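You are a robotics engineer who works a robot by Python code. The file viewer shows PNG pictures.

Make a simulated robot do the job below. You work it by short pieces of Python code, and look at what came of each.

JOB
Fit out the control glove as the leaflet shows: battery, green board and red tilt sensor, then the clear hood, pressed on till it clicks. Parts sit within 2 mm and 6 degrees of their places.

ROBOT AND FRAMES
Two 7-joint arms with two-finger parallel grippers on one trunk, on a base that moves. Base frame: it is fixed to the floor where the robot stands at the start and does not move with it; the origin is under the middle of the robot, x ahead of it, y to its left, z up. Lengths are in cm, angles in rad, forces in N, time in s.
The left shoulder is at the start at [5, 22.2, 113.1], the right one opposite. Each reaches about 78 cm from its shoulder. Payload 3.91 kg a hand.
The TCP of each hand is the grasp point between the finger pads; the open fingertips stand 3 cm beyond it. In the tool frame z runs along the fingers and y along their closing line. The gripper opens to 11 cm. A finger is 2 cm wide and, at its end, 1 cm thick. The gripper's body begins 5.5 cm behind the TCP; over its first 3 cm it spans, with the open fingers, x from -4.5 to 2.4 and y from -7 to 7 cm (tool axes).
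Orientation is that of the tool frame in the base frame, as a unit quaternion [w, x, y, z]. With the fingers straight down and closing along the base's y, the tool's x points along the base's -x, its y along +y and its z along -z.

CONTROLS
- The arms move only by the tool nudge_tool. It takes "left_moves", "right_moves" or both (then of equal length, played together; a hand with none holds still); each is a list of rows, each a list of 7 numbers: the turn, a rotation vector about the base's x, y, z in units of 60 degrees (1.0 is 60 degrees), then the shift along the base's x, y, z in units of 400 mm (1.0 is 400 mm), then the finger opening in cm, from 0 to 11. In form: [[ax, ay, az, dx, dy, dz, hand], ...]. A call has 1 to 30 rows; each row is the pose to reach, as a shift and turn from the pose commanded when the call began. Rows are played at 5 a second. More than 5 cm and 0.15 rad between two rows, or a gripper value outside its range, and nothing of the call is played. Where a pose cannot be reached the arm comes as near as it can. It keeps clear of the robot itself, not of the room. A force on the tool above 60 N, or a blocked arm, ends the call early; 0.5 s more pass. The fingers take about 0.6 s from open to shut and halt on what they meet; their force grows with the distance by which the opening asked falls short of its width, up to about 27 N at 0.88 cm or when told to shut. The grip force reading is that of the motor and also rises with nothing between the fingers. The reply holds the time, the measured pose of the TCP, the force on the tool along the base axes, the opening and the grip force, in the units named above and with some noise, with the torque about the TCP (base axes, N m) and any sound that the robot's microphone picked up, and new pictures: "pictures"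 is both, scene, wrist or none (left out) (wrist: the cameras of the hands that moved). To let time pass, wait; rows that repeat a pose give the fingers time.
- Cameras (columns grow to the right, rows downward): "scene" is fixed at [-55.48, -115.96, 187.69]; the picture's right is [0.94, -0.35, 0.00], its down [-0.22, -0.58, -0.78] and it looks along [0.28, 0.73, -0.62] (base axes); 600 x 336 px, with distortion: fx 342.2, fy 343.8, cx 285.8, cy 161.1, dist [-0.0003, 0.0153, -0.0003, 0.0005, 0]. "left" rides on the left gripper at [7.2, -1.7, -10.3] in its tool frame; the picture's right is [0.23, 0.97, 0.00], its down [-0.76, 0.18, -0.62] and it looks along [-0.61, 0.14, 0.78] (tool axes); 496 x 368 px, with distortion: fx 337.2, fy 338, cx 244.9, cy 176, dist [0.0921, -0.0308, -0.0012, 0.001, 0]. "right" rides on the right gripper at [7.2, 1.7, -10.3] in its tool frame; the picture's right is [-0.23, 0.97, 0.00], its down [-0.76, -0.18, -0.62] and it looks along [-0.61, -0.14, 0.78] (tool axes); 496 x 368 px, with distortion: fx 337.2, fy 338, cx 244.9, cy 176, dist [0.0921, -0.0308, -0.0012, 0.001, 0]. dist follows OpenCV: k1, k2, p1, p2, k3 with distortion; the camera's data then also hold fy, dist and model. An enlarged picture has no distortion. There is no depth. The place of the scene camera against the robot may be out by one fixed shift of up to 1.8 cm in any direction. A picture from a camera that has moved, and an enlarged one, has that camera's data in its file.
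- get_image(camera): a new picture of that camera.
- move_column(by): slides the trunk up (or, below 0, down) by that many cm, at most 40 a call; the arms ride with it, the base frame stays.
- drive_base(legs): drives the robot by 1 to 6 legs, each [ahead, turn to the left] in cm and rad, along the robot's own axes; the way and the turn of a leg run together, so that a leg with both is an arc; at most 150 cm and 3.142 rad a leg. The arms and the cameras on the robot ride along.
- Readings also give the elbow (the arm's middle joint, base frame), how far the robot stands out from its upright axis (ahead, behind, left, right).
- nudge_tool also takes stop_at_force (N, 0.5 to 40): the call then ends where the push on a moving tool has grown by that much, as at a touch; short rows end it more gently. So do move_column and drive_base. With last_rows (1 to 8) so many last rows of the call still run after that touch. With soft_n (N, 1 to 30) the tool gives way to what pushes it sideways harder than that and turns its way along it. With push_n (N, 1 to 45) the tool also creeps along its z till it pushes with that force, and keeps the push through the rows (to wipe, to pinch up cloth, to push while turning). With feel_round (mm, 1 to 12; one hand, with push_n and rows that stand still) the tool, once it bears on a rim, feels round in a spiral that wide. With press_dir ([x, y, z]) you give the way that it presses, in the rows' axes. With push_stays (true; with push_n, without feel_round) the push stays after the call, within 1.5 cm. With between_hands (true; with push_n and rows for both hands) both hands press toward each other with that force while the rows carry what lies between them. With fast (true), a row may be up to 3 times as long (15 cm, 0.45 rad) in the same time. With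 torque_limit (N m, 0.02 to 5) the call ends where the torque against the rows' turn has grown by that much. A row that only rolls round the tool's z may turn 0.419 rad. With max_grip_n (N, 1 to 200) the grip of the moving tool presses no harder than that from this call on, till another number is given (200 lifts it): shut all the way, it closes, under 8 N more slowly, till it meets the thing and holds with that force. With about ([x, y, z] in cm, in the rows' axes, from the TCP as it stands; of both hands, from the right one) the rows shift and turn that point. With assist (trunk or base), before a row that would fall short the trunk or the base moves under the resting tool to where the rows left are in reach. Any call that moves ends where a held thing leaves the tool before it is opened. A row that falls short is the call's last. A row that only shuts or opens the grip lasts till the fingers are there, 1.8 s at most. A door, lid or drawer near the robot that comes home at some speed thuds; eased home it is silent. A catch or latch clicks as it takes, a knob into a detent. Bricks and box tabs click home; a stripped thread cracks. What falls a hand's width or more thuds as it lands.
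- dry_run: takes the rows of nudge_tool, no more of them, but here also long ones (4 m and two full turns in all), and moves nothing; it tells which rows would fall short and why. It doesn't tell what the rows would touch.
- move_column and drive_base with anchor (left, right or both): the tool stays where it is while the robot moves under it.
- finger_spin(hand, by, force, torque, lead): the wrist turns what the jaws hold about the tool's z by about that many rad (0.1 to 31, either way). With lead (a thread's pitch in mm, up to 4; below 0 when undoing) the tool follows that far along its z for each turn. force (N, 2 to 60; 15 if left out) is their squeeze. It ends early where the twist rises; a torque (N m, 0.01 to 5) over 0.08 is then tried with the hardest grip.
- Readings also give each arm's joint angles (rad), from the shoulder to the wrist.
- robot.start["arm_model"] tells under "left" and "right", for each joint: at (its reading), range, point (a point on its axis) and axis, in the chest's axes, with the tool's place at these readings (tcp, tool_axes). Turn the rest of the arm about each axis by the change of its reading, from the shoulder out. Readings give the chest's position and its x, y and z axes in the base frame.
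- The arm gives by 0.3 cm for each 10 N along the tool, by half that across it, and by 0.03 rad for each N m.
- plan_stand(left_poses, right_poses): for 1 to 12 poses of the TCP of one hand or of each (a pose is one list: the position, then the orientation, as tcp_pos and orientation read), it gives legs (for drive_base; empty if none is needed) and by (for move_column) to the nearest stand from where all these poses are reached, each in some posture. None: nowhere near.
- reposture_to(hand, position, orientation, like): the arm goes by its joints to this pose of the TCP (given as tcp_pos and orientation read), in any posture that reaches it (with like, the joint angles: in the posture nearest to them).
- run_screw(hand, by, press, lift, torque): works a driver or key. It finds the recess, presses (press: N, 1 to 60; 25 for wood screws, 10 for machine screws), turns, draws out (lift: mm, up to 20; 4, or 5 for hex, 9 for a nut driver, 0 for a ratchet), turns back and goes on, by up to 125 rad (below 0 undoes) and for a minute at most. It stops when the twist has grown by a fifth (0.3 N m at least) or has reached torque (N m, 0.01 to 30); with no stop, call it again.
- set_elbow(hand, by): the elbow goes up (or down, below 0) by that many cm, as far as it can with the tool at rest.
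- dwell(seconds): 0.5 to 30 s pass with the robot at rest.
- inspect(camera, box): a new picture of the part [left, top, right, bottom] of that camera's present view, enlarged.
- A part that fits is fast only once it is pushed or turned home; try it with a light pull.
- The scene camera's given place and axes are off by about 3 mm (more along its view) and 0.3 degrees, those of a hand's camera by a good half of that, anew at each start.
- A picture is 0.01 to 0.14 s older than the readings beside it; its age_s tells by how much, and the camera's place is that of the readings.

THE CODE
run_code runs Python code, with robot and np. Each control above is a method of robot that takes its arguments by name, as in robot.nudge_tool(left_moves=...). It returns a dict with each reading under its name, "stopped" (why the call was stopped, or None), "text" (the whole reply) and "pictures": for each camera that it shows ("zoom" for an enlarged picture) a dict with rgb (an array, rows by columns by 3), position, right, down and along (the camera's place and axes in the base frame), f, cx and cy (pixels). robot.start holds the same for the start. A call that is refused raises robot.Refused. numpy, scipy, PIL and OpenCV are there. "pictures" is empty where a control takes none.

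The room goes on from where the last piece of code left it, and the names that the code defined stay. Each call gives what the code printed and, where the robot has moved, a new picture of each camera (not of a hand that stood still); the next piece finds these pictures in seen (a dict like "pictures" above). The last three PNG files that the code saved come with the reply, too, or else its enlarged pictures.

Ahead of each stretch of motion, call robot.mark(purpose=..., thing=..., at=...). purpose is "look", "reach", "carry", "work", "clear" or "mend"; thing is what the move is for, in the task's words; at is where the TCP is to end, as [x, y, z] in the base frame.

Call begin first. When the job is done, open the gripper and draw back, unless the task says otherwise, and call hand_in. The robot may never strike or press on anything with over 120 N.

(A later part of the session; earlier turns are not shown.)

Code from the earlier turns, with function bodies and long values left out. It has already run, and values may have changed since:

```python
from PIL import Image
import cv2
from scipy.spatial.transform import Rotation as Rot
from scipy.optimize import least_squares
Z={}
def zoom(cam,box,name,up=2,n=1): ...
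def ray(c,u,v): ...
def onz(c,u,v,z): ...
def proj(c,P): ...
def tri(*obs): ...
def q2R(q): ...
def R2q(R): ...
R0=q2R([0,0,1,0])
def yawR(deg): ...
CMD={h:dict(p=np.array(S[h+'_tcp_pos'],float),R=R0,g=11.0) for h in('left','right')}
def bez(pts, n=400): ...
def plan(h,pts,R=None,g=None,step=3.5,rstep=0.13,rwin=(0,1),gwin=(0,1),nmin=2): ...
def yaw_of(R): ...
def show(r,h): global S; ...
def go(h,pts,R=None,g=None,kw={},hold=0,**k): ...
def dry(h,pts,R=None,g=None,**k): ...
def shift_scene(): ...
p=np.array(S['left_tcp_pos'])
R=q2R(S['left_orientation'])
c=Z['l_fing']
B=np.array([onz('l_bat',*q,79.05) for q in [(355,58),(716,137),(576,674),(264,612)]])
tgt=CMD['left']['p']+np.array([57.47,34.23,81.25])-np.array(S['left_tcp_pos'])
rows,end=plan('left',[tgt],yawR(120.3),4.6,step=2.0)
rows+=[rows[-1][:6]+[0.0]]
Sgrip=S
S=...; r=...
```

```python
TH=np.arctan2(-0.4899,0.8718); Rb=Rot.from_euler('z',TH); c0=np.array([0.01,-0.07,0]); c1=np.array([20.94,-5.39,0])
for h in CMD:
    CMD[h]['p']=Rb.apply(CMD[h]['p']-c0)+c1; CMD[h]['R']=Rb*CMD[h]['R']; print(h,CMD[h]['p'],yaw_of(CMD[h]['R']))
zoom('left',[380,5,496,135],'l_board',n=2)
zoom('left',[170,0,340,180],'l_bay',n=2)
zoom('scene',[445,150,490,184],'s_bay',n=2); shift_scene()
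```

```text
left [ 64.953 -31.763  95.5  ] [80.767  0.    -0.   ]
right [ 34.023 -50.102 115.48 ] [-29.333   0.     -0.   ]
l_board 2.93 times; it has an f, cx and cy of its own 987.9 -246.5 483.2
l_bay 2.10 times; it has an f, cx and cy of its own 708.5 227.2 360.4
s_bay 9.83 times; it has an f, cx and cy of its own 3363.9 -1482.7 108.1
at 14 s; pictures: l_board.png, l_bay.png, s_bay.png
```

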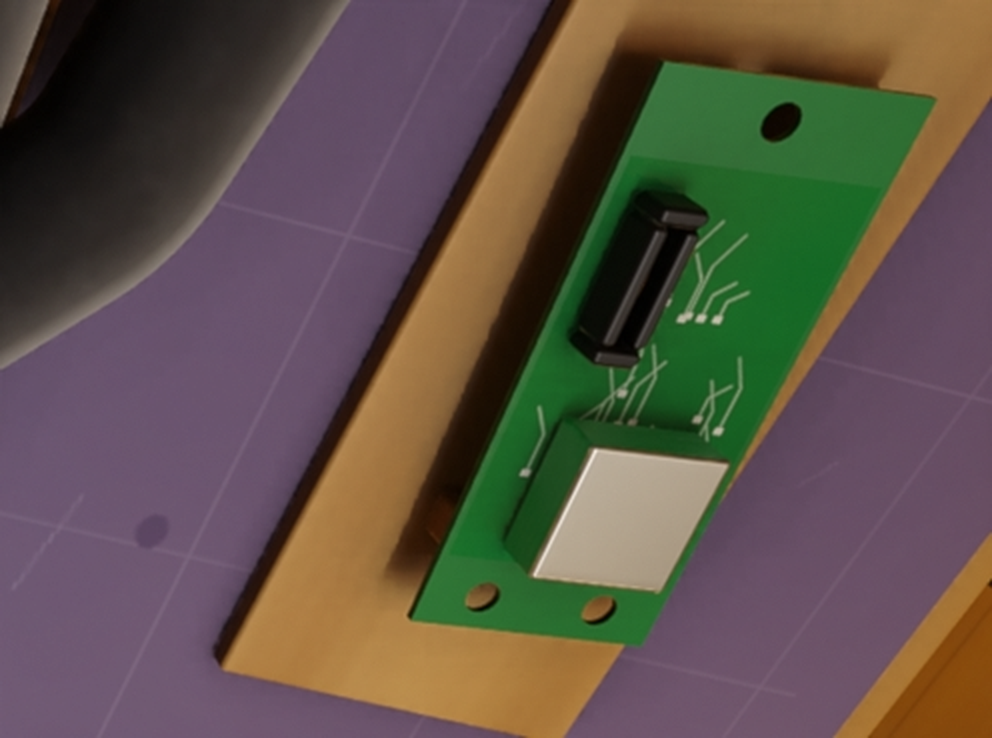

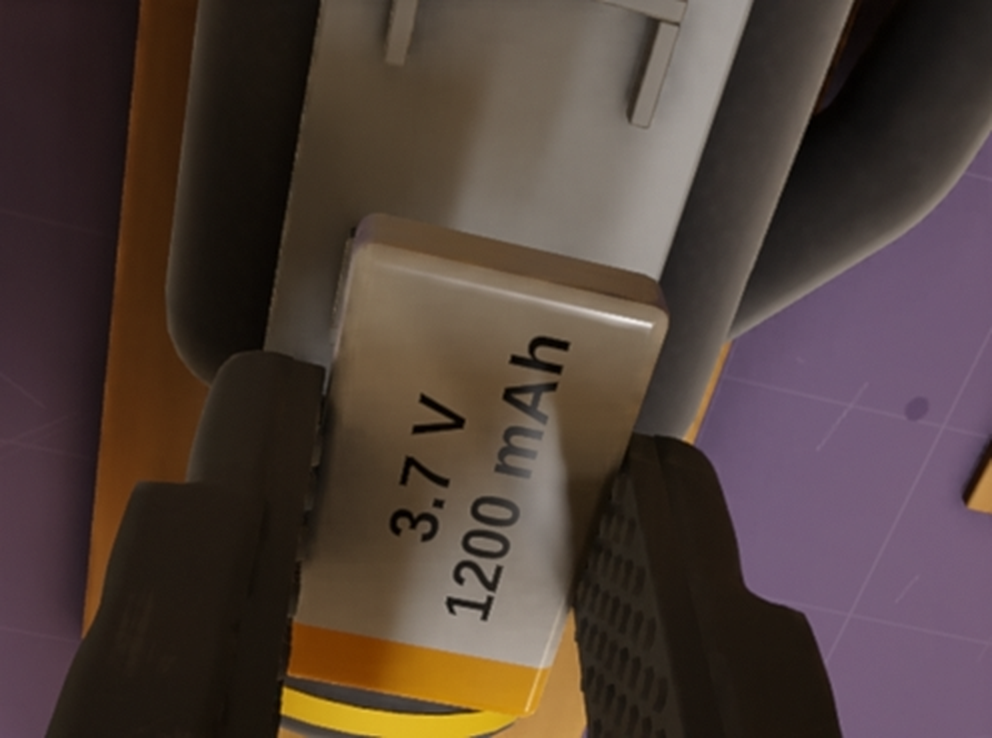

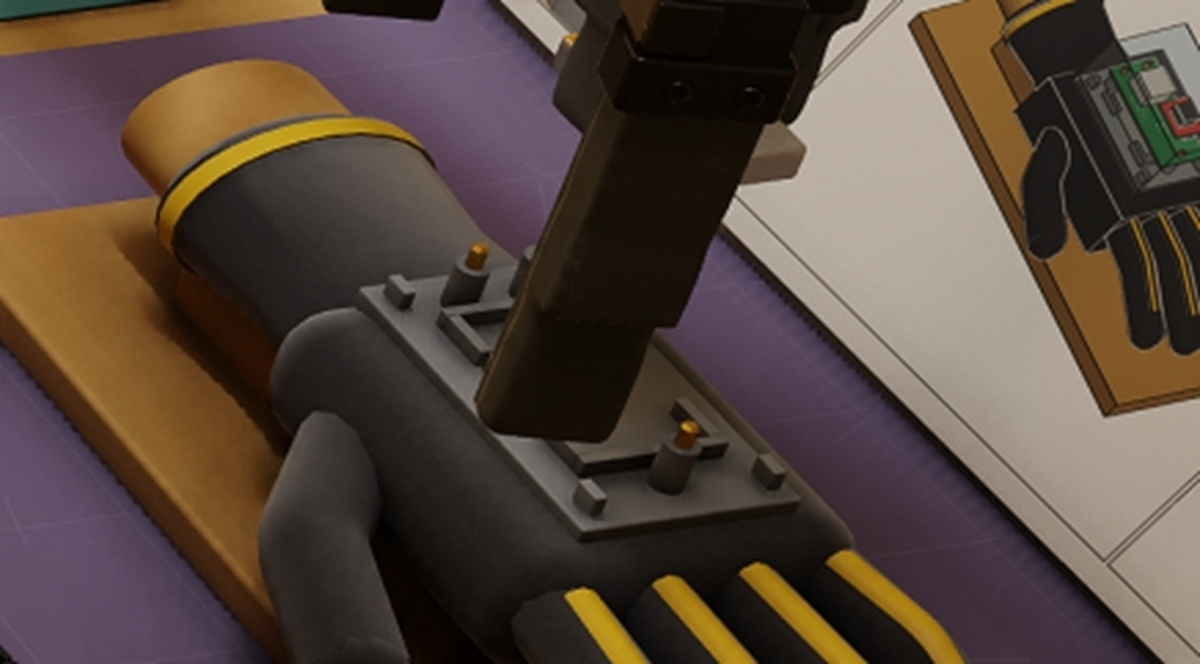

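```python
for nm,a,b in [('corner',(661,20),(288,303)),('end in',(629,125),(407,299)),('end out',(648,128),(407,277)),('end2 in',(404,65),(405,499))]:
    print(nm,tri(('l_bay',*a),('r_mount',*b)), onz('l_bay',*a,85.35), onz('r_mount',*b,85.35))
for nm,a,b in [('h1',(781,122),(159,425)),('h2',(598,609),(813,236)),('h3',(481,597),(823,397)),('c1',(936,98),(88,270)),('c2',(664,62),(137,585)),('c3',(642,645),(858,144)),('c4',(413,620),(875,467)),('can1',(728,461),(553,318)),('can2',(592,447),(567,490)),('can3',(659,591),(745,287)),('spot',(152,531),(848,691))]:
    print(nm,tri(('l_board',*a),('r_board',*b)))
p=np.array(S['left_tcp_pos']);R=q2R(S['left_orientation'])
c=Z['l_bay']
print('cam in tool',R.inv().apply(c['position']-p),R.inv().apply(c['along']),R.inv().apply(c['right']))
p=np.array(Sgrip['left_tcp_pos']);R=q2R(Sgrip['left_orientation'])
c=Z['l_bat_in']
print('cam in tool',R.inv().apply(c['position']-p),R.inv().apply(c['along']),R.inv().apply(c['right']))
```

```text
corner (array([ 62.166, -35.026,  85.783]), array([0.074, 0.074])) [ 62.083 -35.01   85.35 ] [ 62.59  -35.001  85.35 ]
end in (array([ 62.391, -33.708,  85.8  ]), array([0.068, 0.068])) [ 62.31  -33.654  85.35 ] [ 62.836 -33.676  85.35 ]
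end out (array([ 62.119, -33.664,  85.735]), array([0.075, 0.075])) [ 62.041 -33.633  85.35 ] [ 62.505 -33.621  85.35 ]
end2 in (array([ 65.481, -34.245,  85.796]), array([0.073, 0.073])) [ 65.464 -34.208  85.35 ] [ 65.963 -34.215  85.35 ]
h1 (array([ 48.695, -33.165,  79.908]), array([0.095, 0.095]))
h2 (array([ 48.14 , -26.332,  79.881]), array([0.104, 0.104]))
h3 (array([ 49.936, -26.413,  79.887]), array([0.096, 0.096]))
c1 (array([ 46.867, -33.557,  79.854]), array([0.106, 0.106]))
c2 (array([ 50.467, -33.744,  79.905]), array([0.096, 0.096]))
c3 (array([ 47.251, -25.799,  79.901]), array([0.111, 0.111]))
c4 (array([ 50.823, -25.983,  79.932]), array([0.108, 0.108]))
can1 (array([ 47.952, -29.081,  80.848]), array([0.124, 0.124]))
can2 (array([ 49.87 , -29.179,  80.866]), array([0.096, 0.096]))
can3 (array([ 48.047, -27.153,  80.869]), array([0.106, 0.106]))
spot (array([ 54.414, -26.359,  78.283]), array([0.1, 0.1]))
cam in tool [  7.31   -1.472 -10.23 ] [-0.606  0.141  0.783] [ 0.225  0.974 -0.001]
cam in tool [  7.194  -1.603 -10.161] [-0.607  0.14   0.782] [0.225 0.974 0.   ]
at 14 s; pictures: none, as the robot has not moved
```

```python
NOM={'left':dict(t=np.array([7.2,-1.7,-10.3])),'right':dict(t=np.array([7.2,1.7,-10.3]))}
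for h in NOM:
    c=robot.start['pictures'][h]
    M=np.stack([c['right'],c['down'],c['along']],1)
    NOM[h]['R']=R0.inv()*Rot.from_matrix(M)
def camR(c): return Rot.from_matrix(np.stack([c['right'],c['down'],c['along']],1))
def tcp_from(c,h):
    if isinstance(c,str): c=Z[c]
    R=camR(c)*NOM[h]['R'].inv(); return c['position']-R.apply(NOM[h]['t']),R
for n,cm in [('l_mat',[34.17,1.52,106.35]),('l_bat',[57.35,34.3,88]),('l_bat_in',[57.49,34.39,81.41]),('l_bay',CMD['left']['p'])]:
    p,R=tcp_from(n,'left'); print(n,p-cm,yaw_of(R))
print(robot.start['pictures']['left']['position'],Z['l_mat']['position'],Z['l_tc0']['position'])
print(robot.start['pictures']['right']['position'],Z['r_mat']['position'],Z['r_mount']['position'])
print(seen['left']['position'],Z['l_bay']['position'],Z['l_board']['position'])
# grid check for the mat height in this view
for z in (77.8,78,78.2): print(z,np.linalg.norm(onz('l_board',347,237,z)-onz('l_board',189,556,z)),np.linalg.norm(onz('l_board',347,237,z)-onz('l_board',976,398,z))/2, onz('l_board',152,531,z))
def line_dist(a,b,P): 
    d=(b-a)/np.linalg.norm(b-a); return np.linalg.norm(np.cross(P-a,d))
for z in (84.8,85,85.2):
    a,b=onz('l_bay',322,0,z),onz('l_bay',268,350,z); c_,d=onz('l_bay',755,0,z),onz('l_bay',661,279,z)
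    print(z,line_dist(a,b,c_),line_dist(a,b,d),np.degrees(np.arctan2(*(b-a)[1::-1])),np.degrees(np.arctan2(*(d-c_)[1::-1])))
zoom('left',[215,0,310,50],'l_bay2',n=2)
zoom('left',[195,50,310,185],'l_bat_in2',n=2)
```

```text
l_mat [-0.08  0.1  -0.03] [ 0.  0. -0.]
l_bat [-0.096 -0.141 -0.239] [119.073   0.062  -0.043]
l_bat_in [-0.025 -0.014 -0.089] [119.966   0.089  -0.181]
l_bay [-0.348 -0.095  0.095] [80.882  0.038 -0.038]
[ 26.89  -0.08 116.62] [ 26.89  -0.08 116.62] [ 26.89  -0.08 116.62]
[ 25.85 -30.92 125.76] [ 25.85 -30.92 125.76] [ 25.85 -30.92 125.76]
[ 65.15 -39.23 105.9 ] [ 65.15 -39.23 105.9 ] [ 65.15 -39.23 105.9 ]
77.8 5.049935761087021 5.104075177327627 [ 54.204 -26.238  77.8  ]
78 5.013993157805265 5.067747240122453 [ 54.282 -26.331  78.   ]
78.2 4.978050554523506 5.031419302917275 [ 54.36  -26.423  78.2  ]
84.8 5.718355191282109 5.678087522364644 81.25200283372405 80.67184176175326
85 5.664152772407381 5.624266787555494 81.25200283372396 80.67184176175331
85.2 5.609950353532676 5.570446052746352 81.252002833724 80.67184176175329
l_bay2 5.30 times; it has an f, cx and cy of its own 1787.4 156.6 966.6
l_bat_in2 2.77 times; it has an f, cx and cy of its own 934.8 227.1 343.8
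at 14 s; pictures: l_bay2.png, l_bat_in2.png
```

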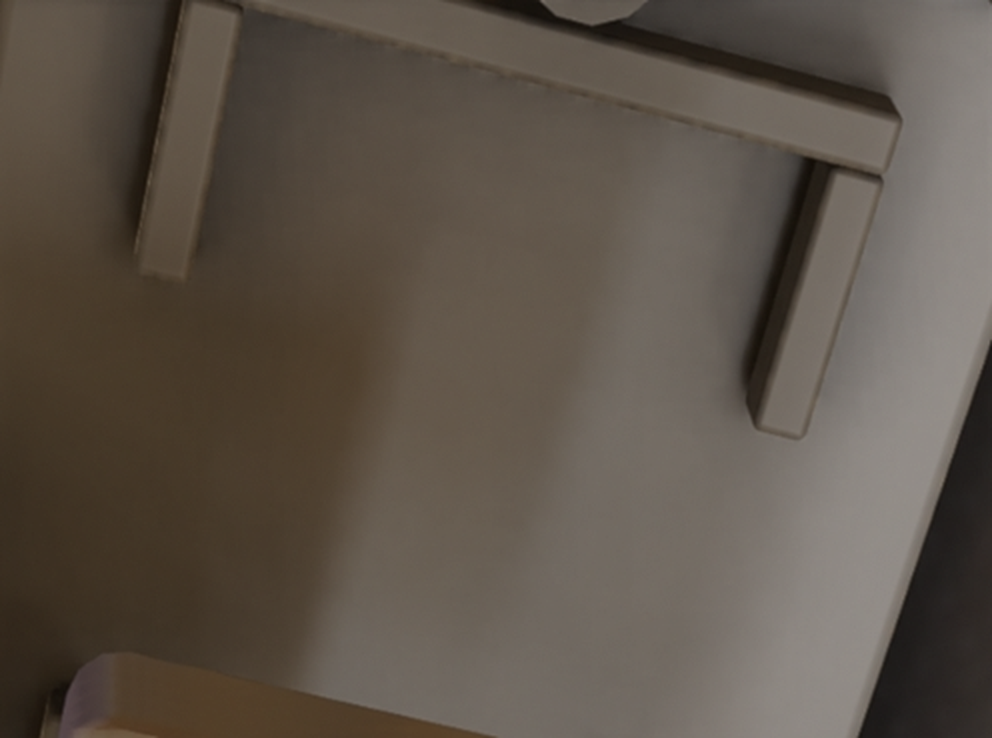

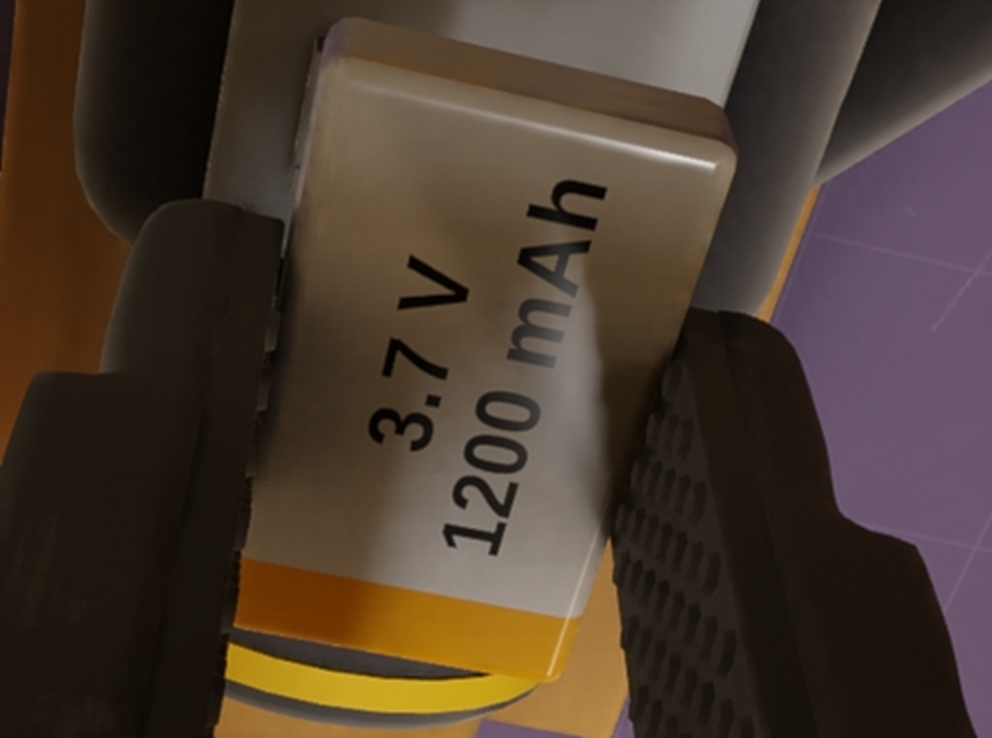

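```python
def tz(c,u,v,z):
    # point in the tool frame at tool depth z
    if isinstance(c,str): c=Z[c]
    h=c['cam']; d=NOM[h]['R'].apply([(u-c['cx'])/c['f'],(v-c['cy'])/c['f'],1.0]); o=NOM[h]['t']
    return o+d*(z-o[2])/d[2]
def tproj(c,P):
    if isinstance(c,str): c=Z[c]
    h=c['cam']; d=NOM[h]['R'].inv().apply(np.array(P,float)-NOM[h]['t'])
    return np.stack([c['cx']+c['f']*d[...,0]/d[...,2],c['cy']+c['f']*d[...,1]/d[...,2]],-1)
for z in (2.4,2.6,2.8):
    print(z,'left',tz('l_bat_in',370,160,z),'right',tz('l_bat_in',715,245,z),tz('l_bat_in',598,580,z),'far',tz('l_bat_in',440,601,z),'near top',tz('l_bat_in',565,130,z))
for z in (3.1,3.3): print('near bottom',tz('l_bat_in',565,95,z),tz('l_bat_in2',540,57,z))
print('finger',tz('l_bat_in',354,230,3),tz('l_bat_in2',281,219,3))
for z in (10.0,10.2,10.4):
    a,b,c_,d=[tz('l_bay2',*q,z) for q in[(243,8),(831,165),(755,429),(186,281)]]
    print(z,a,b,c_,d,np.linalg.norm(a-b),np.linalg.norm(c_-d))
```

```text
2.4 left [ 1.947 -1.543  2.4  ] right [1.879 1.492 2.4  ] [-1.835  1.476  2.4  ] far [-2.459 -0.015  2.4  ] near top [ 2.565 -0.027  2.4  ]
2.6 left [ 1.864 -1.541  2.6  ] right [1.796 1.543 2.6  ] [-1.977  1.526  2.6  ] far [-2.611  0.011  2.6  ] near top [ 2.492 -0.001  2.6  ]
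2.8 left [ 1.781 -1.539  2.8  ] right [1.712 1.593 2.8  ] [-2.119  1.576  2.8  ] far [-2.763  0.038  2.8  ] near top [2.419 0.026 2.8  ]
near bottom [ 2.606 -0.013  3.1  ] [2.626 0.009 3.1  ]
near bottom [2.537 0.012 3.3  ] [2.557 0.035 3.3  ]
finger [ 1.025 -1.559  3.   ] [ 1.015 -1.598  3.   ]
10.0 [ 3.557 -1.21  10.   ] [ 3.543  1.929 10.   ] [ 2.194  1.943 10.   ] [ 2.223 -1.224 10.   ] 3.139384022890401 3.167346228723657
10.2 [ 3.521 -1.205 10.2  ] [ 3.507  1.965 10.2  ] [ 2.145  1.979 10.2  ] [ 2.174 -1.219 10.2  ] 3.1703139147415387 3.1985516102874367
10.4 [ 3.485 -1.201 10.4  ] [ 3.471  2.001 10.4  ] [ 2.096  2.015 10.4  ] [ 2.125 -1.215 10.4  ] 3.201243806592677 3.2297569918512172
at 14 s; pictures: none, as the robot has not moved
```

```python
Rl=tcp_from('l_bay2','left')[1]
d=Rl.apply([0.88,0.39,6.45]); p=CMD['left']['p']
r=go('left',[p+[d[0],d[1],-3],p+d],Rot.from_euler('z',-0.4,degrees=True)*CMD['left']['R'],step=1.6)
zoom('left',[195,5,335,110],'l_bay3',n=2)
```

```text
6 rows
stopped: stopped in row 6 (left hand): the held thing left the tool; the commanded pose is now the measured one | t 15.2 | pos [64.45, -32.64, 89.55] cmd [ 64.45 -32.64  89.55] ypr [80.345 -0.088  0.074] F [0.9, -1.0, -0.7] T [0.05, 0.0, 0.0] w 0.81 gf 0.1
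   > left joints allow a turn about the tool's z of: [2.793, -3.142]
   > stopped in row 6 (left hand): the held thing left the tool; the commanded pose is now the measured one
l_bay3 3.58 times; it has an f, cx and cy of its own 1205.6 177.3 599.0
at 15 s; pictures: scene, left, l_bay3.png
```

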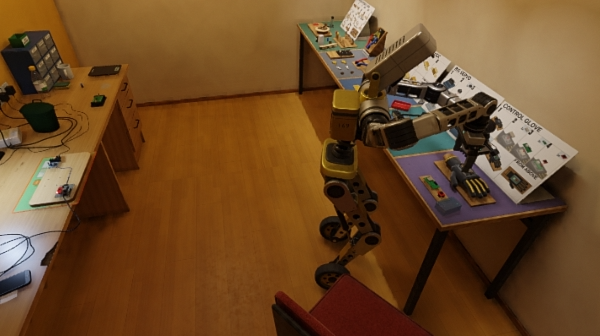

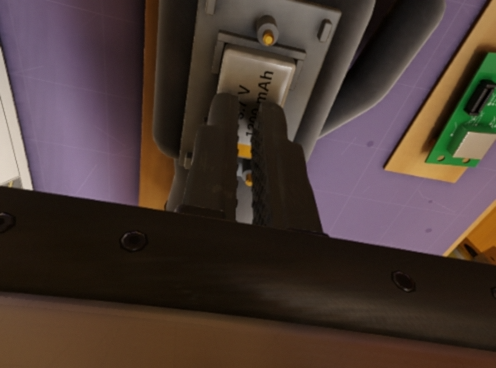

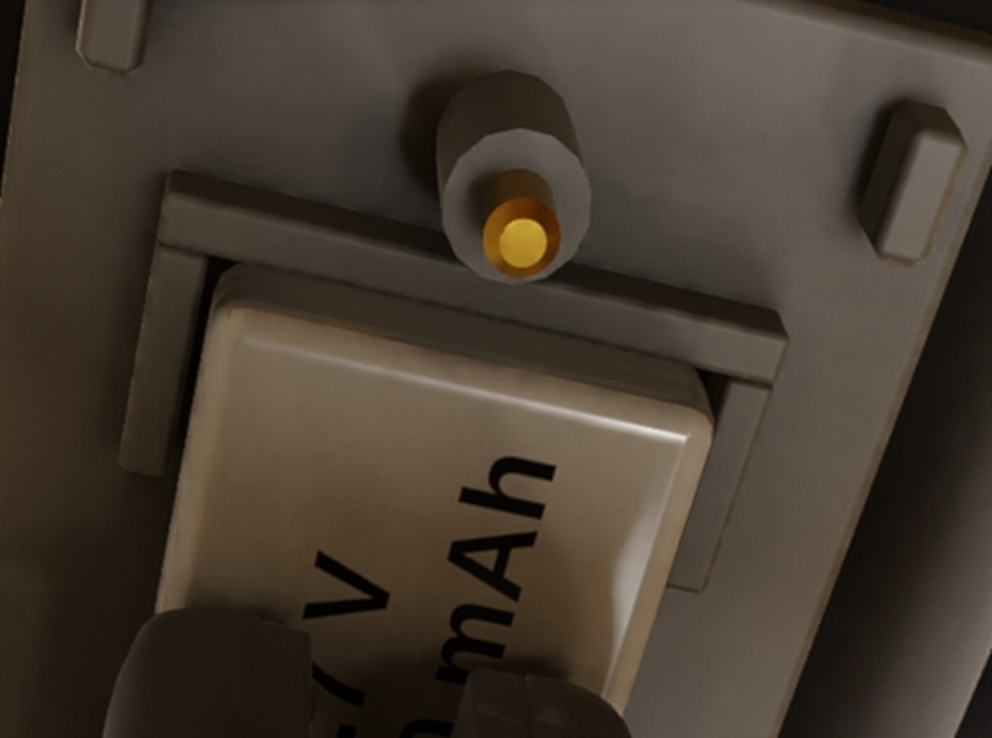

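```python
print(r['text'])
zoom('left',[200,110,300,200],'l_bay4',n=2)
zoom('scene',[447,160,479,184],'s_bay2',n=2); shift_scene()
zoom('right',[456,75,496,125],'r_bay2',n=2)
```

```text
clock: 15.2
left_tcp_pos: [64.45, -32.64, 89.55]
left_orientation: [0.001, -0.645, 0.764, 0.0]
left_wrist_force: [0.9, -1.0, -0.7]
left_wrist_torque: [0.05, 0.0, 0.0]
left_gripper_width: 0.81
left_gripper_force: 0.1
left_joint angles: [1.494, 0.035, -1.607, 1.063, -1.62, 1.501, -0.197]
left_elbow: [61.58, -3.92, 110.93]
right_tcp_pos: [33.89, -50.32, 115.54]
right_orientation: [0.0, 0.254, 0.967, 0.001]
right_wrist_force: [-0.9, -0.5, 0.2]
right_wrist_torque: [0.0, 0.01, 0.0]
right_gripper_width: 11.0
right_gripper_force: 0.1
right_joint angles: [-0.082, 2.161, 0.482, 1.918, -0.888, 1.676, -2.585]
right_elbow: [5.1, -50.02, 130.17]
left joints allow a turn about the tool's z of: [2.793, -3.142]
trunk travel left (down, up): [-37.3, 11.0]
robot x, y, heading: [20.71, -5.36, -0.514]
stands out: [57.6, 29.3, 29.3, 53.9]
chest position: [20.98, -5.4, 113.06]
chest axes: [[0.8716, -0.4903, 0.0], [0.4903, 0.8716, -0.0001], [0.0001, 0.0, 1.0]]
stopped in row 6 (left hand): the held thing left the tool; the commanded pose is now the measured one
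l_bay4 4.12 times; it has an f, cx and cy of its own 1389.4 227.2 270.0
s_bay2 13.91 times; it has an f, cx and cy of its own 4761.5 -2160.8 15.1
r_bay2 7.63 times; it has an f, cx and cy of its own 2573.4 -1438.1 740.0
at 15 s; pictures: l_bay4.png, s_bay2.png, r_bay2.png
```

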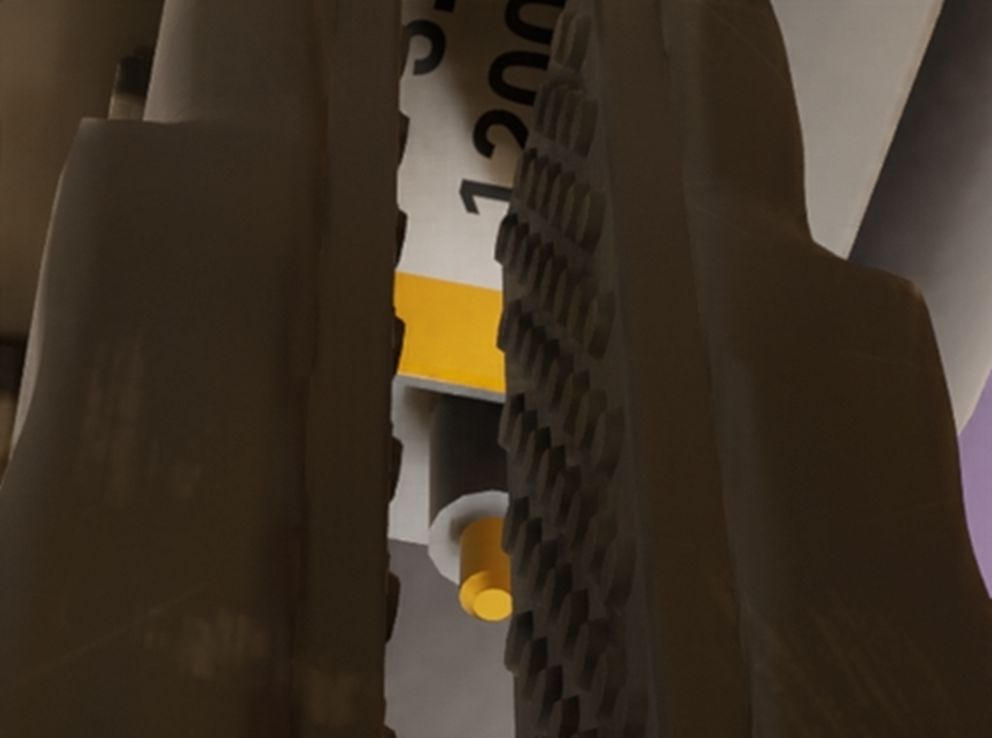

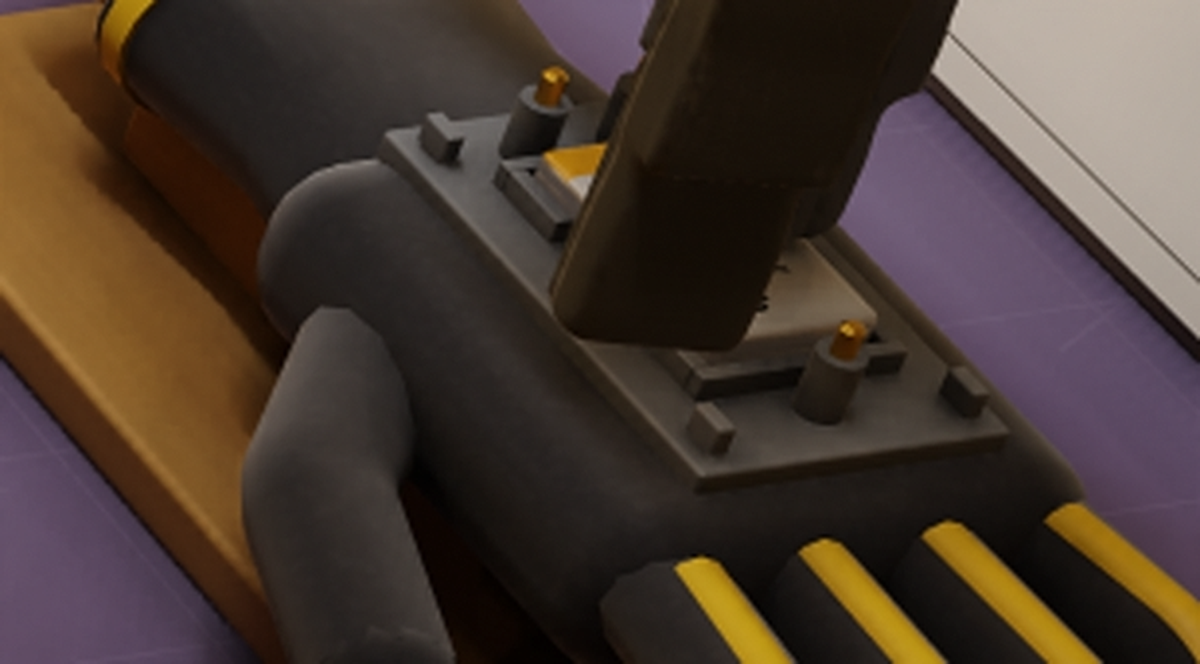

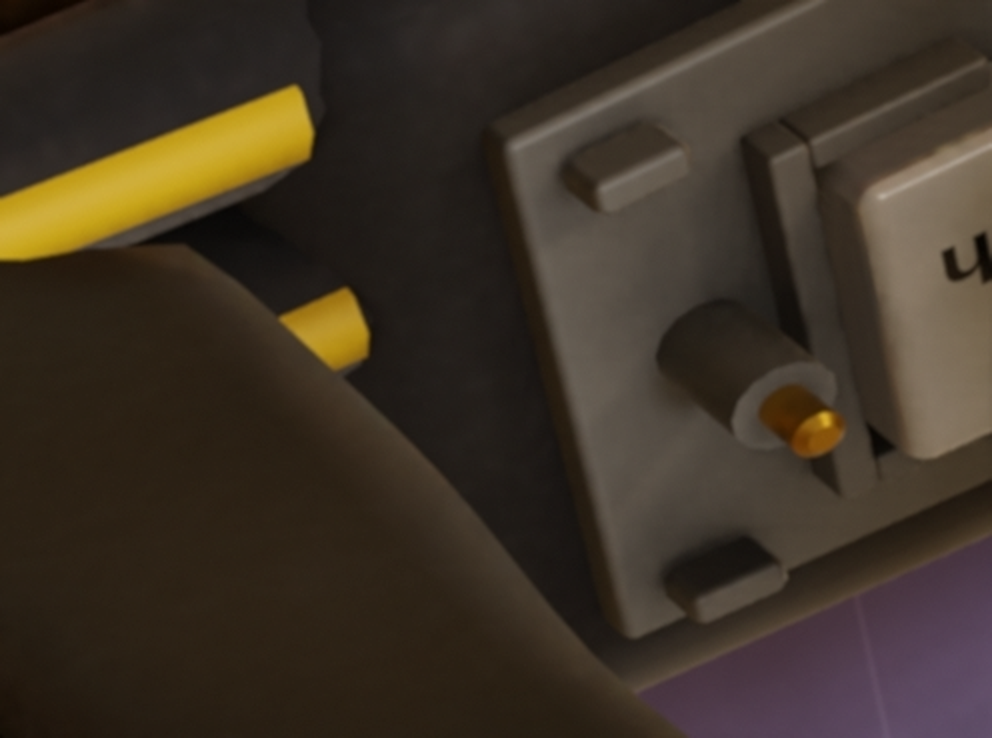

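```python
def warp_to(src,dst):
    a,b=Z[src],Z[dst]; s=b['f']/a['f']
    M=np.array([[s,0,b['cx']-s*a['cx']],[0,s,b['cy']-s*a['cy']]])
    return cv2.warpAffine(a['rgb'],M,(b['rgb'].shape[1],b['rgb'].shape[0]),flags=cv2.INTER_CUBIC)
def gam(im,g=0.6): return (255*(im/255.)**g).astype(np.uint8)
A=warp_to('l_bat_in','l_bat_in2'); B=Z['l_bat_in2']['rgb']
ga=cv2.cvtColor(gam(A),cv2.COLOR_RGB2GRAY); gb=cv2.cvtColor(gam(B),cv2.COLOR_RGB2GRAY)
Image.fromarray(np.stack([ga,gb,gb],-1)).save('a.png')
zoom('left',[195,50,310,185],'l_bat_out',n=2)
Image.fromarray(gam(Z['l_bat_out']['rgb'])).save('l_bat_out.png')
Image.fromarray(gam(B)).save('b.png')
```

```text
l_bat_out 2.77 times; it has an f, cx and cy of its own 934.8 227.1 343.8
at 15 s; pictures: a.png, l_bat_out.png, b.png
```

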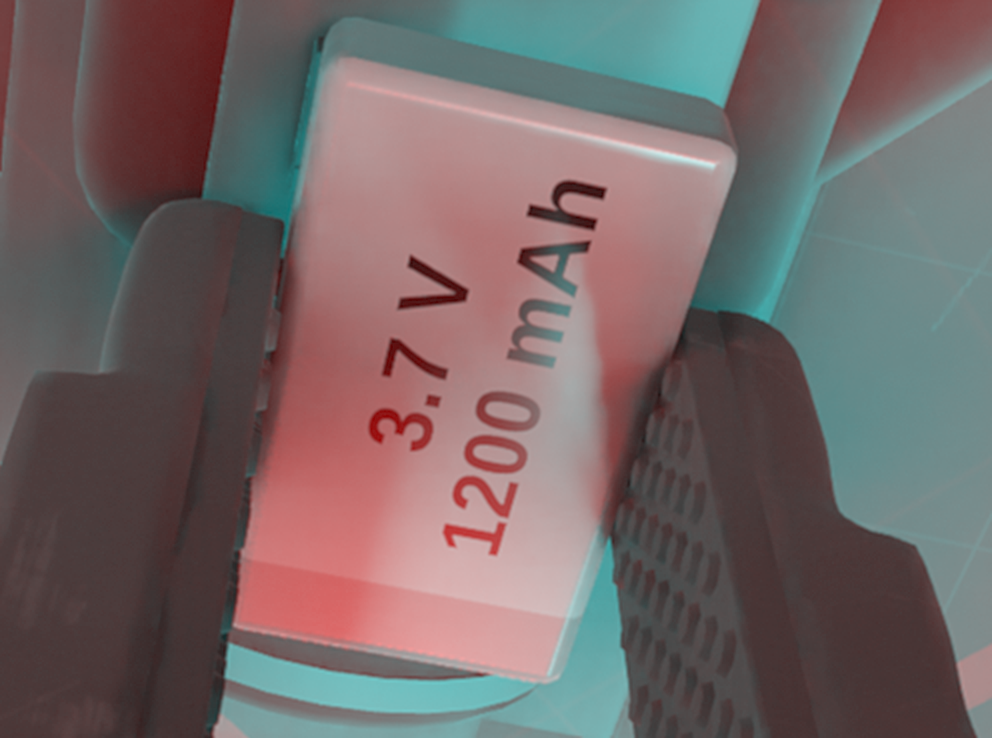

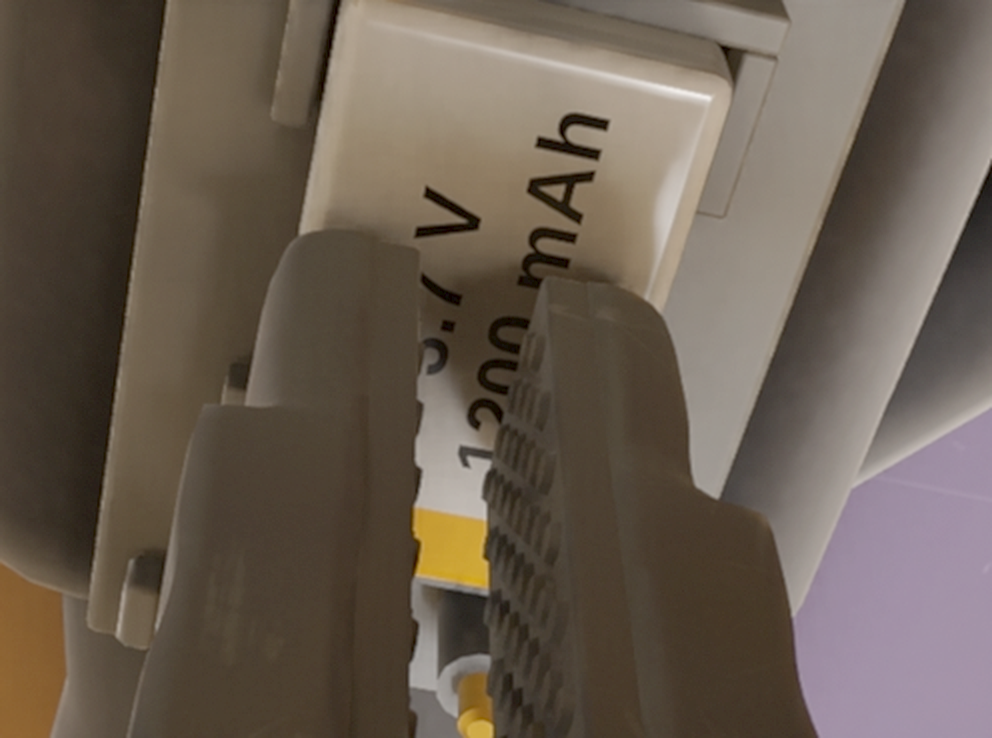

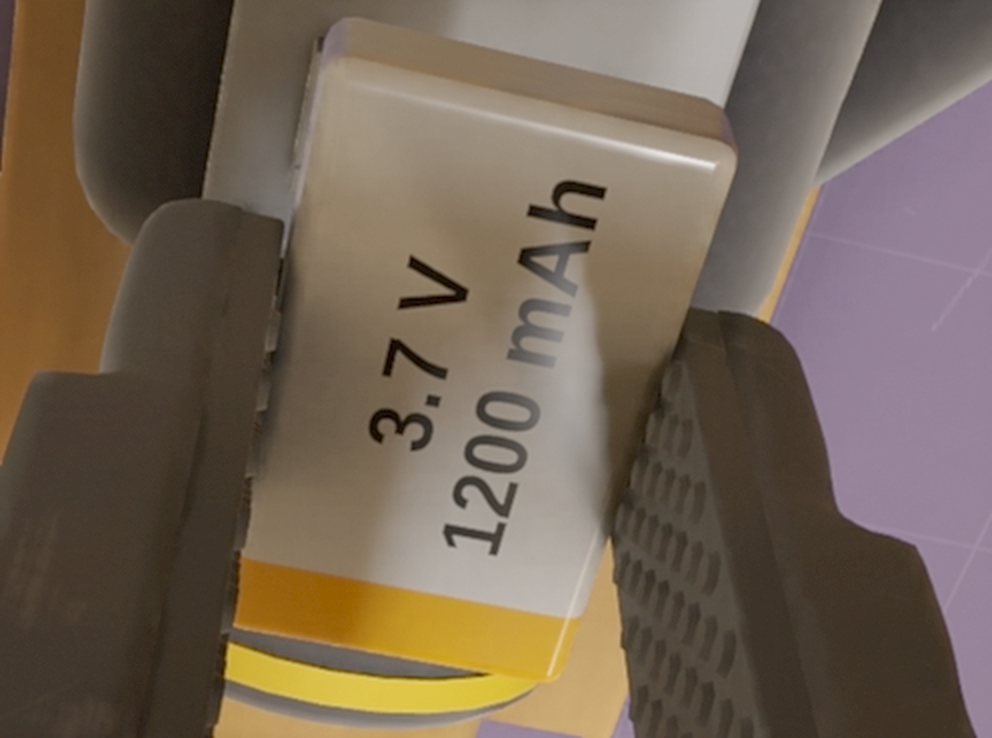

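```python
pairs=[((607,190),(609,121)),((530,207),(538,137)),((409,260),(427,190)),((468,293),(480,217)),((401,305),(419,229)),((510,360),(518,272)),((444,527),(460,453)),((500,548),(503,467))]
X=np.array([tz('l_bat_in2',*a,2.47) for a,b in pairs]); U=np.array([b for a,b in pairs],float)
def res(x): return (tproj('l_bat_out',Rot.from_rotvec([0,0,x[3]]).apply(X)+x[:3])-U).ravel()
s=least_squares(res,[0,0,1,0]); print(s.x,res(s.x))
# yellow border and far edge at the same depth
zt=2.47+s.x[2]
print('yellow',tz('l_bat_in2',420,590,2.47),tz('l_bay4',450,282,zt),'far',tz('l_bat_in2',400,655,2.47),tz('l_bay4',450,384,zt))
for z in (4.2,4.3,4.4,4.5):
    a,b=tz('l_bay3',207,256,z),tz('l_bay3',728,376,z); print(z,a,b,np.linalg.norm(a-b),'far wall outer',tz('l_bay4',450,394,z))
for z in (4.6,4.7,4.8,4.9):
    print(z,tz('l_bay3',20,20,z),tz('l_bay3',777,737,z))
```

```text
[0.067 0.087 1.203 0.002] [ 1.632 -1.28   0.454 -1.069 -2.27  -3.276 -0.116  1.599 -2.093  1.079  0.985 11.35  -4.096 -7.638  5.638 -1.097]
yellow [-1.741  0.103  2.47 ] [-1.712  0.365  3.673] far [-2.451  0.085  2.47 ] [-2.439  0.535  3.673]
4.2 [ 2.639 -1.518  4.2  ] [2.664 1.683 4.2  ] 3.2015942852464603 far wall outer [-2.879  0.637  4.2  ]
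4.3 [ 2.607 -1.517  4.3  ] [2.633 1.706 4.3  ] 3.223674245834367 far wall outer [-2.948  0.653  4.3  ]
4.4 [ 2.576 -1.516  4.4  ] [2.601 1.73  4.4  ] 3.2457542064222733 far wall outer [-3.018  0.669  4.4  ]
4.5 [ 2.544 -1.515  4.5  ] [2.57  1.753 4.5  ] 3.26783416701018 far wall outer [-3.087  0.685  4.5  ]
4.6 [ 3.555 -2.799  4.6  ] [0.249 2.905 4.6  ]
4.7 [ 3.53  -2.806  4.7  ] [0.202 2.936 4.7  ]
4.8 [ 3.506 -2.814  4.8  ] [0.155 2.967 4.8  ]
4.9 [ 3.481 -2.821  4.9  ] [0.109 2.998 4.9  ]
at 15 s; pictures: none, as the robot has not moved
```

```python
hd=np.radians(-82); zt_=np.array([np.cos(hd),np.sin(hd),0]); xt_=np.array([0,0,1.]); Robs=Rot.from_matrix(np.stack([xt_,np.cross(zt_,xt_),zt_],1))
CMD['left']['g']=0.81
rl,el=plan('left',[[64.4,-32.5,100],[62,-16,99],[60.6,-5,96]],Robs,11,rwin=(0.15,1),gwin=(0.12,0.6),nmin=20)
rr,er=plan('right',[[48.8,-30.3,101],[49.1,-29.6,85.3]],yawR(-92.7),5.5,rwin=(0,0.85),gwin=(0.1,0.8),nmin=len(rl))
print(len(rl),len(rr))
d=robot.dry_run(left_moves=rl,right_moves=rr); print(d['text'], d.keys())
```

```text
20 20
right hand would fall short: row 14, 15, 16, 17, 18, 19, 20 (row 14: joint 1, 2 at its end (1 is at the shoulder); short by 0.7 cm and 0.017 rad; another posture of the arm reaches the last pose; with assist the robot looks for a place from which the rows are in reach) dict_keys(['stopped', 'text', 'right hand would fall short', 'pictures'])
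at 15 s; pictures: scene
```

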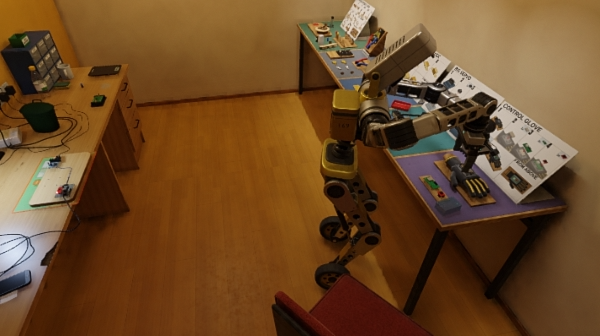

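```python
AM=robot.start['arm_model']
def fk(h,q,S_=None):
    S_=S if S_ is None else S_
    m=AM[h]; R=Rot.identity(); t=np.zeros(3); pts=[]
    for i in range(7):
        pts.append(R.apply(m['point'][i])+t)
        a=np.array(m['axis'][i],float); a/=np.linalg.norm(a); Ri=Rot.from_rotvec(a*(q[i]-m['at'][i])); p=np.array(m['point'][i],float)
        t=R.apply(p-Ri.apply(p))+t; R=R*Ri
    C=Rot.from_matrix(np.array(S_['chest axes']).T); cp=np.array(S_['chest position'])
    return C.apply(R.apply(m['tcp'])+t)+cp, C*R*Rot.from_matrix(np.array(m['tool_axes']).T), C.apply(np.array(pts))+cp
qr=np.array(S['right_joint angles']); ql=np.array(S['left_joint angles'])
for h,q in(('left',ql),('right',qr)):
    p,R,P=fk(h,q); print(p,yaw_of(R),P[3])
def ik(h,p,R,q0,w=0.02):
    lo,hi=np.array(AM[h]['range']).T
    def f(q):
        pp,RR,_=fk(h,q); return np.r_[pp-p,30*(RR*R.inv()).as_rotvec(),w*(q-q0)]
    s=least_squares(f,np.clip(q0,lo+1e-3,hi-1e-3),bounds=(lo,hi)); return s.x,np.linalg.norm(s.fun[:6])
for q0 in ([1.3,0.8,1.4,1.8,1.3,1.6,0],[1.3,0.8,-1.4,1.8,-1.3,1.6,-1.5],[1.7,0.8,-1.4,1.8,-1.3,1.6,-1.5],[1.0,0.8,-1.2,1.8,-1.6,1.6,-1.5],qr):
    q,e=ik('right',np.array([49.1,-29.6,85.3]),yawR(-92.7),np.array(q0,float)); print(q,round(e,3),fk('right',q)[2][3])
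```

```text
[ 64.46  -32.513  89.558] [80.273 -0.042  0.072] [ 61.661  -3.884 110.697]
[ 33.879 -50.175 115.444] [-29.37    0.061   0.003] [  5.35  -49.881 130.195]
[ 1.996 -0.401  2.566  1.87   1.418  1.024  3.002] 18.288 [ 42.344 -30.72  123.019]
[ 1.25   0.53  -1.517  1.965 -1.868  1.575 -0.609] 0.0 [ 30.023 -51.264 104.76 ]
[ 1.373  0.528 -1.653  1.965 -1.8    1.47  -0.58 ] 0.0 [ 30.728 -51.617 107.644]
[ 1.045  0.499 -1.289  1.965 -1.993  1.75  -0.675] 0.0 [ 28.915 -49.78   99.97 ]
[-1.152  2.566  0.871  2.136 -1.504  0.915 -0.618] 5.996 [ 28.121 -52.037 122.379]
at 15 s; pictures: none, as the robot has not moved
```

```python
for zt in (85.3,93):
    qg,e=ik('right',np.array([49.1,-29.6,zt]),yawR(-92.7),np.array([1.7,0.8,-1.4,1.8,-1.3,1.6,-1.5])); print(qg,e)
    for t in np.linspace(0,1,11):
        p,R,P=fk('right',qr+(qg-qr)*t); print(round(t,1),p,yaw_of(R),P[3])
```

```text
[ 1.373  0.528 -1.653  1.965 -1.8    1.47  -0.58 ] 2.9368050084557718e-05
0.0 [ 33.879 -50.175 115.444] [-29.37    0.061   0.003] [  5.35  -49.881 130.195]
0.1 [ 31.563 -53.852 112.096] [-47.252  -3.553   3.82 ] [  2.238 -51.183 125.968]
0.2 [ 30.513 -55.74  107.574] [-61.973  -6.373   8.37 ] [  0.65  -52.394 121.17 ]
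0.3 [ 31.111 -55.801 102.563] [-73.446  -8.098  13.252] [  0.716 -53.509 116.252]
0.4 [ 33.273 -54.128  97.788] [-81.866  -8.438  17.815] [  2.411 -54.479 111.679]
0.5 [ 36.524 -50.948  93.799] [-87.66   -7.304  21.218] [  5.567 -55.221 107.874]
0.6 [ 40.179 -46.633  90.835] [-91.323  -4.97   22.589] [  9.888 -55.624 105.176]
0.7 [ 43.564 -41.699  88.813] [-93.266  -2.105  21.249] [ 14.988 -55.568 103.798]
0.8 [ 46.217 -36.773  87.429] [-93.818   0.333  16.878] [ 20.439 -54.938 103.815]
0.9 [ 47.998 -32.533  86.329] [-93.402   1.313   9.608] [ 25.813 -53.641 105.161]
1.0 [ 49.1 -29.6  85.3] [-92.7   0.    0. ] [ 30.728 -51.617 107.644]
[ 1.564  0.538 -1.6    2.011 -1.59   1.543 -0.563] 2.6203611417869052e-05
0.0 [ 33.879 -50.175 115.444] [-29.37    0.061   0.003] [  5.35  -49.881 130.195]
0.1 [ 31.496 -53.31  112.733] [-46.745  -4.213   4.318] [  2.026 -51.044 126.023]
0.2 [ 30.568 -54.772 108.971] [-60.746  -7.846   9.435] [  0.372 -52.214 121.252]
0.3 [ 31.403 -54.571 104.869] [-71.338 -10.331  14.929] [  0.522 -53.387 116.412]
0.4 [ 33.821 -52.798 101.134] [-78.854 -11.19   20.098] [  2.426 -54.502 112.044]
0.5 [ 37.257 -49.648  98.245] [-83.928 -10.233  23.983] [  5.861 -55.441 108.628]
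0.6 [ 40.963 -45.453  96.34 ] [-87.262  -7.732  25.576] [ 10.459 -56.05  106.53 ]
0.7 [ 44.254 -40.699  95.222] [-89.393  -4.426  24.107] [ 15.756 -56.16  105.956]
0.8 [ 46.701 -36.013  94.502] [-90.688  -1.356  19.214] [ 21.25  -55.608 106.934]
0.9 [ 48.231 -32.095  93.81 ] [-91.562   0.396  11.005] [ 26.459 -54.264 109.321]
1.0 [ 49.1 -29.6  93. ] [-92.7   0.    0. ] [ 30.97  -52.051 112.829]
at 15 s; pictures: none, as the robot has not moved
```

```python
robot.mark(purpose='clear',thing='battery',at=[60.6,-5,96])
r=go('left',[[64.4,-32.5,100],[62,-16,99],[60.6,-5,96]],Robs,11,rwin=(0.15,1),gwin=(0.12,0.6))
print(r['left_joint angles'],r['left_elbow'])
if not r['stopped']:
    robot.mark(purpose='reach',thing='green board',at=[49.1,-29.7,82.0])
    qg,e=ik('right',np.array([49.1,-29.6,92]),yawR(-92.7),np.array([1.8,0.6,-1.7,1.9,-1.3,1.4,-0.6]))
    r=robot.reposture_to(hand='right',position=[49.1,-29.6,92],orientation=R2q(yawR(-92.7)),like=[float(x) for x in qg])
    CMD['right']=dict(p=np.array([49.1,-29.6,92.]),R=yawR(-92.7),g=11.0); show(r,'right'); print(r['right_joint angles'],r['right_elbow'])
```

```text
20 rows
stopped: None | t 20.1 | pos [60.71, -4.98, 96.05] cmd [60.6 -5.  96. ] ypr [ 90.123  -7.796 -89.877] F [1.2, -0.5, 0.7] T [-0.03, 0.0, 0.01] w 11.02 gf 0.1
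   > left joints allow a turn about the tool's z of: [3.142, -2.793]
[1.159, 1.593, -1.92, 2.29, -2.257, -0.553, 0.115] [51.64, 37.03, 112.12]
Traceback (most recent call last):
  File "code30", line 8, in <module>
    r=robot.reposture_to(hand='right',position=[49.1,-29.6,92],orientation=R2q(yawR(-92.7)),like=[float(x) for x in qg])
Refused: it found no way there; nothing moved
at 20 s; pictures: scene, left
```

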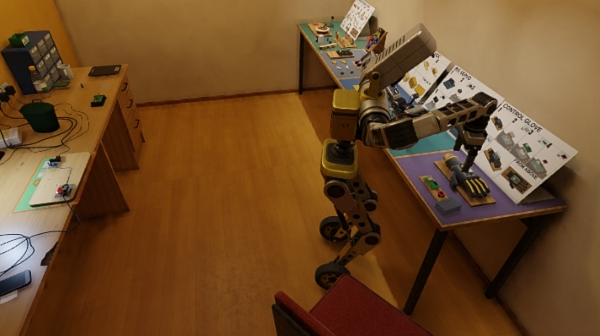

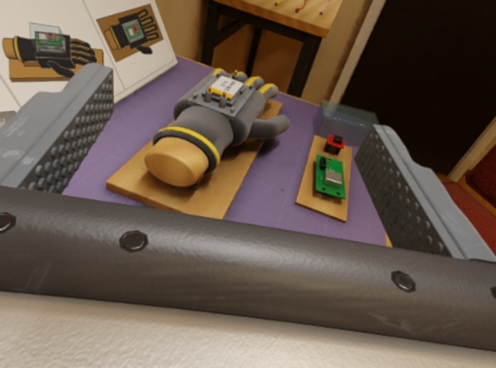

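```python
zoom('left',[183,58,263,120],'o_mount',n=2)
zoom('left',[305,125,365,205],'o_board',n=2)
zoom('left',[90,0,166,60],'o_leaf',n=2)
```

```text
o_mount 6.07 times; it has an f, cx and cy of its own 2047.0 380.0 706.0
o_board 4.64 times; it has an f, cx and cy of its own 1565.6 -166.4 234.9
o_leaf 6.33 times; it has an f, cx and cy of its own 2135.5 970.4 1082.7
at 20 s; pictures: o_mount.png, o_board.png, o_leaf.png
```

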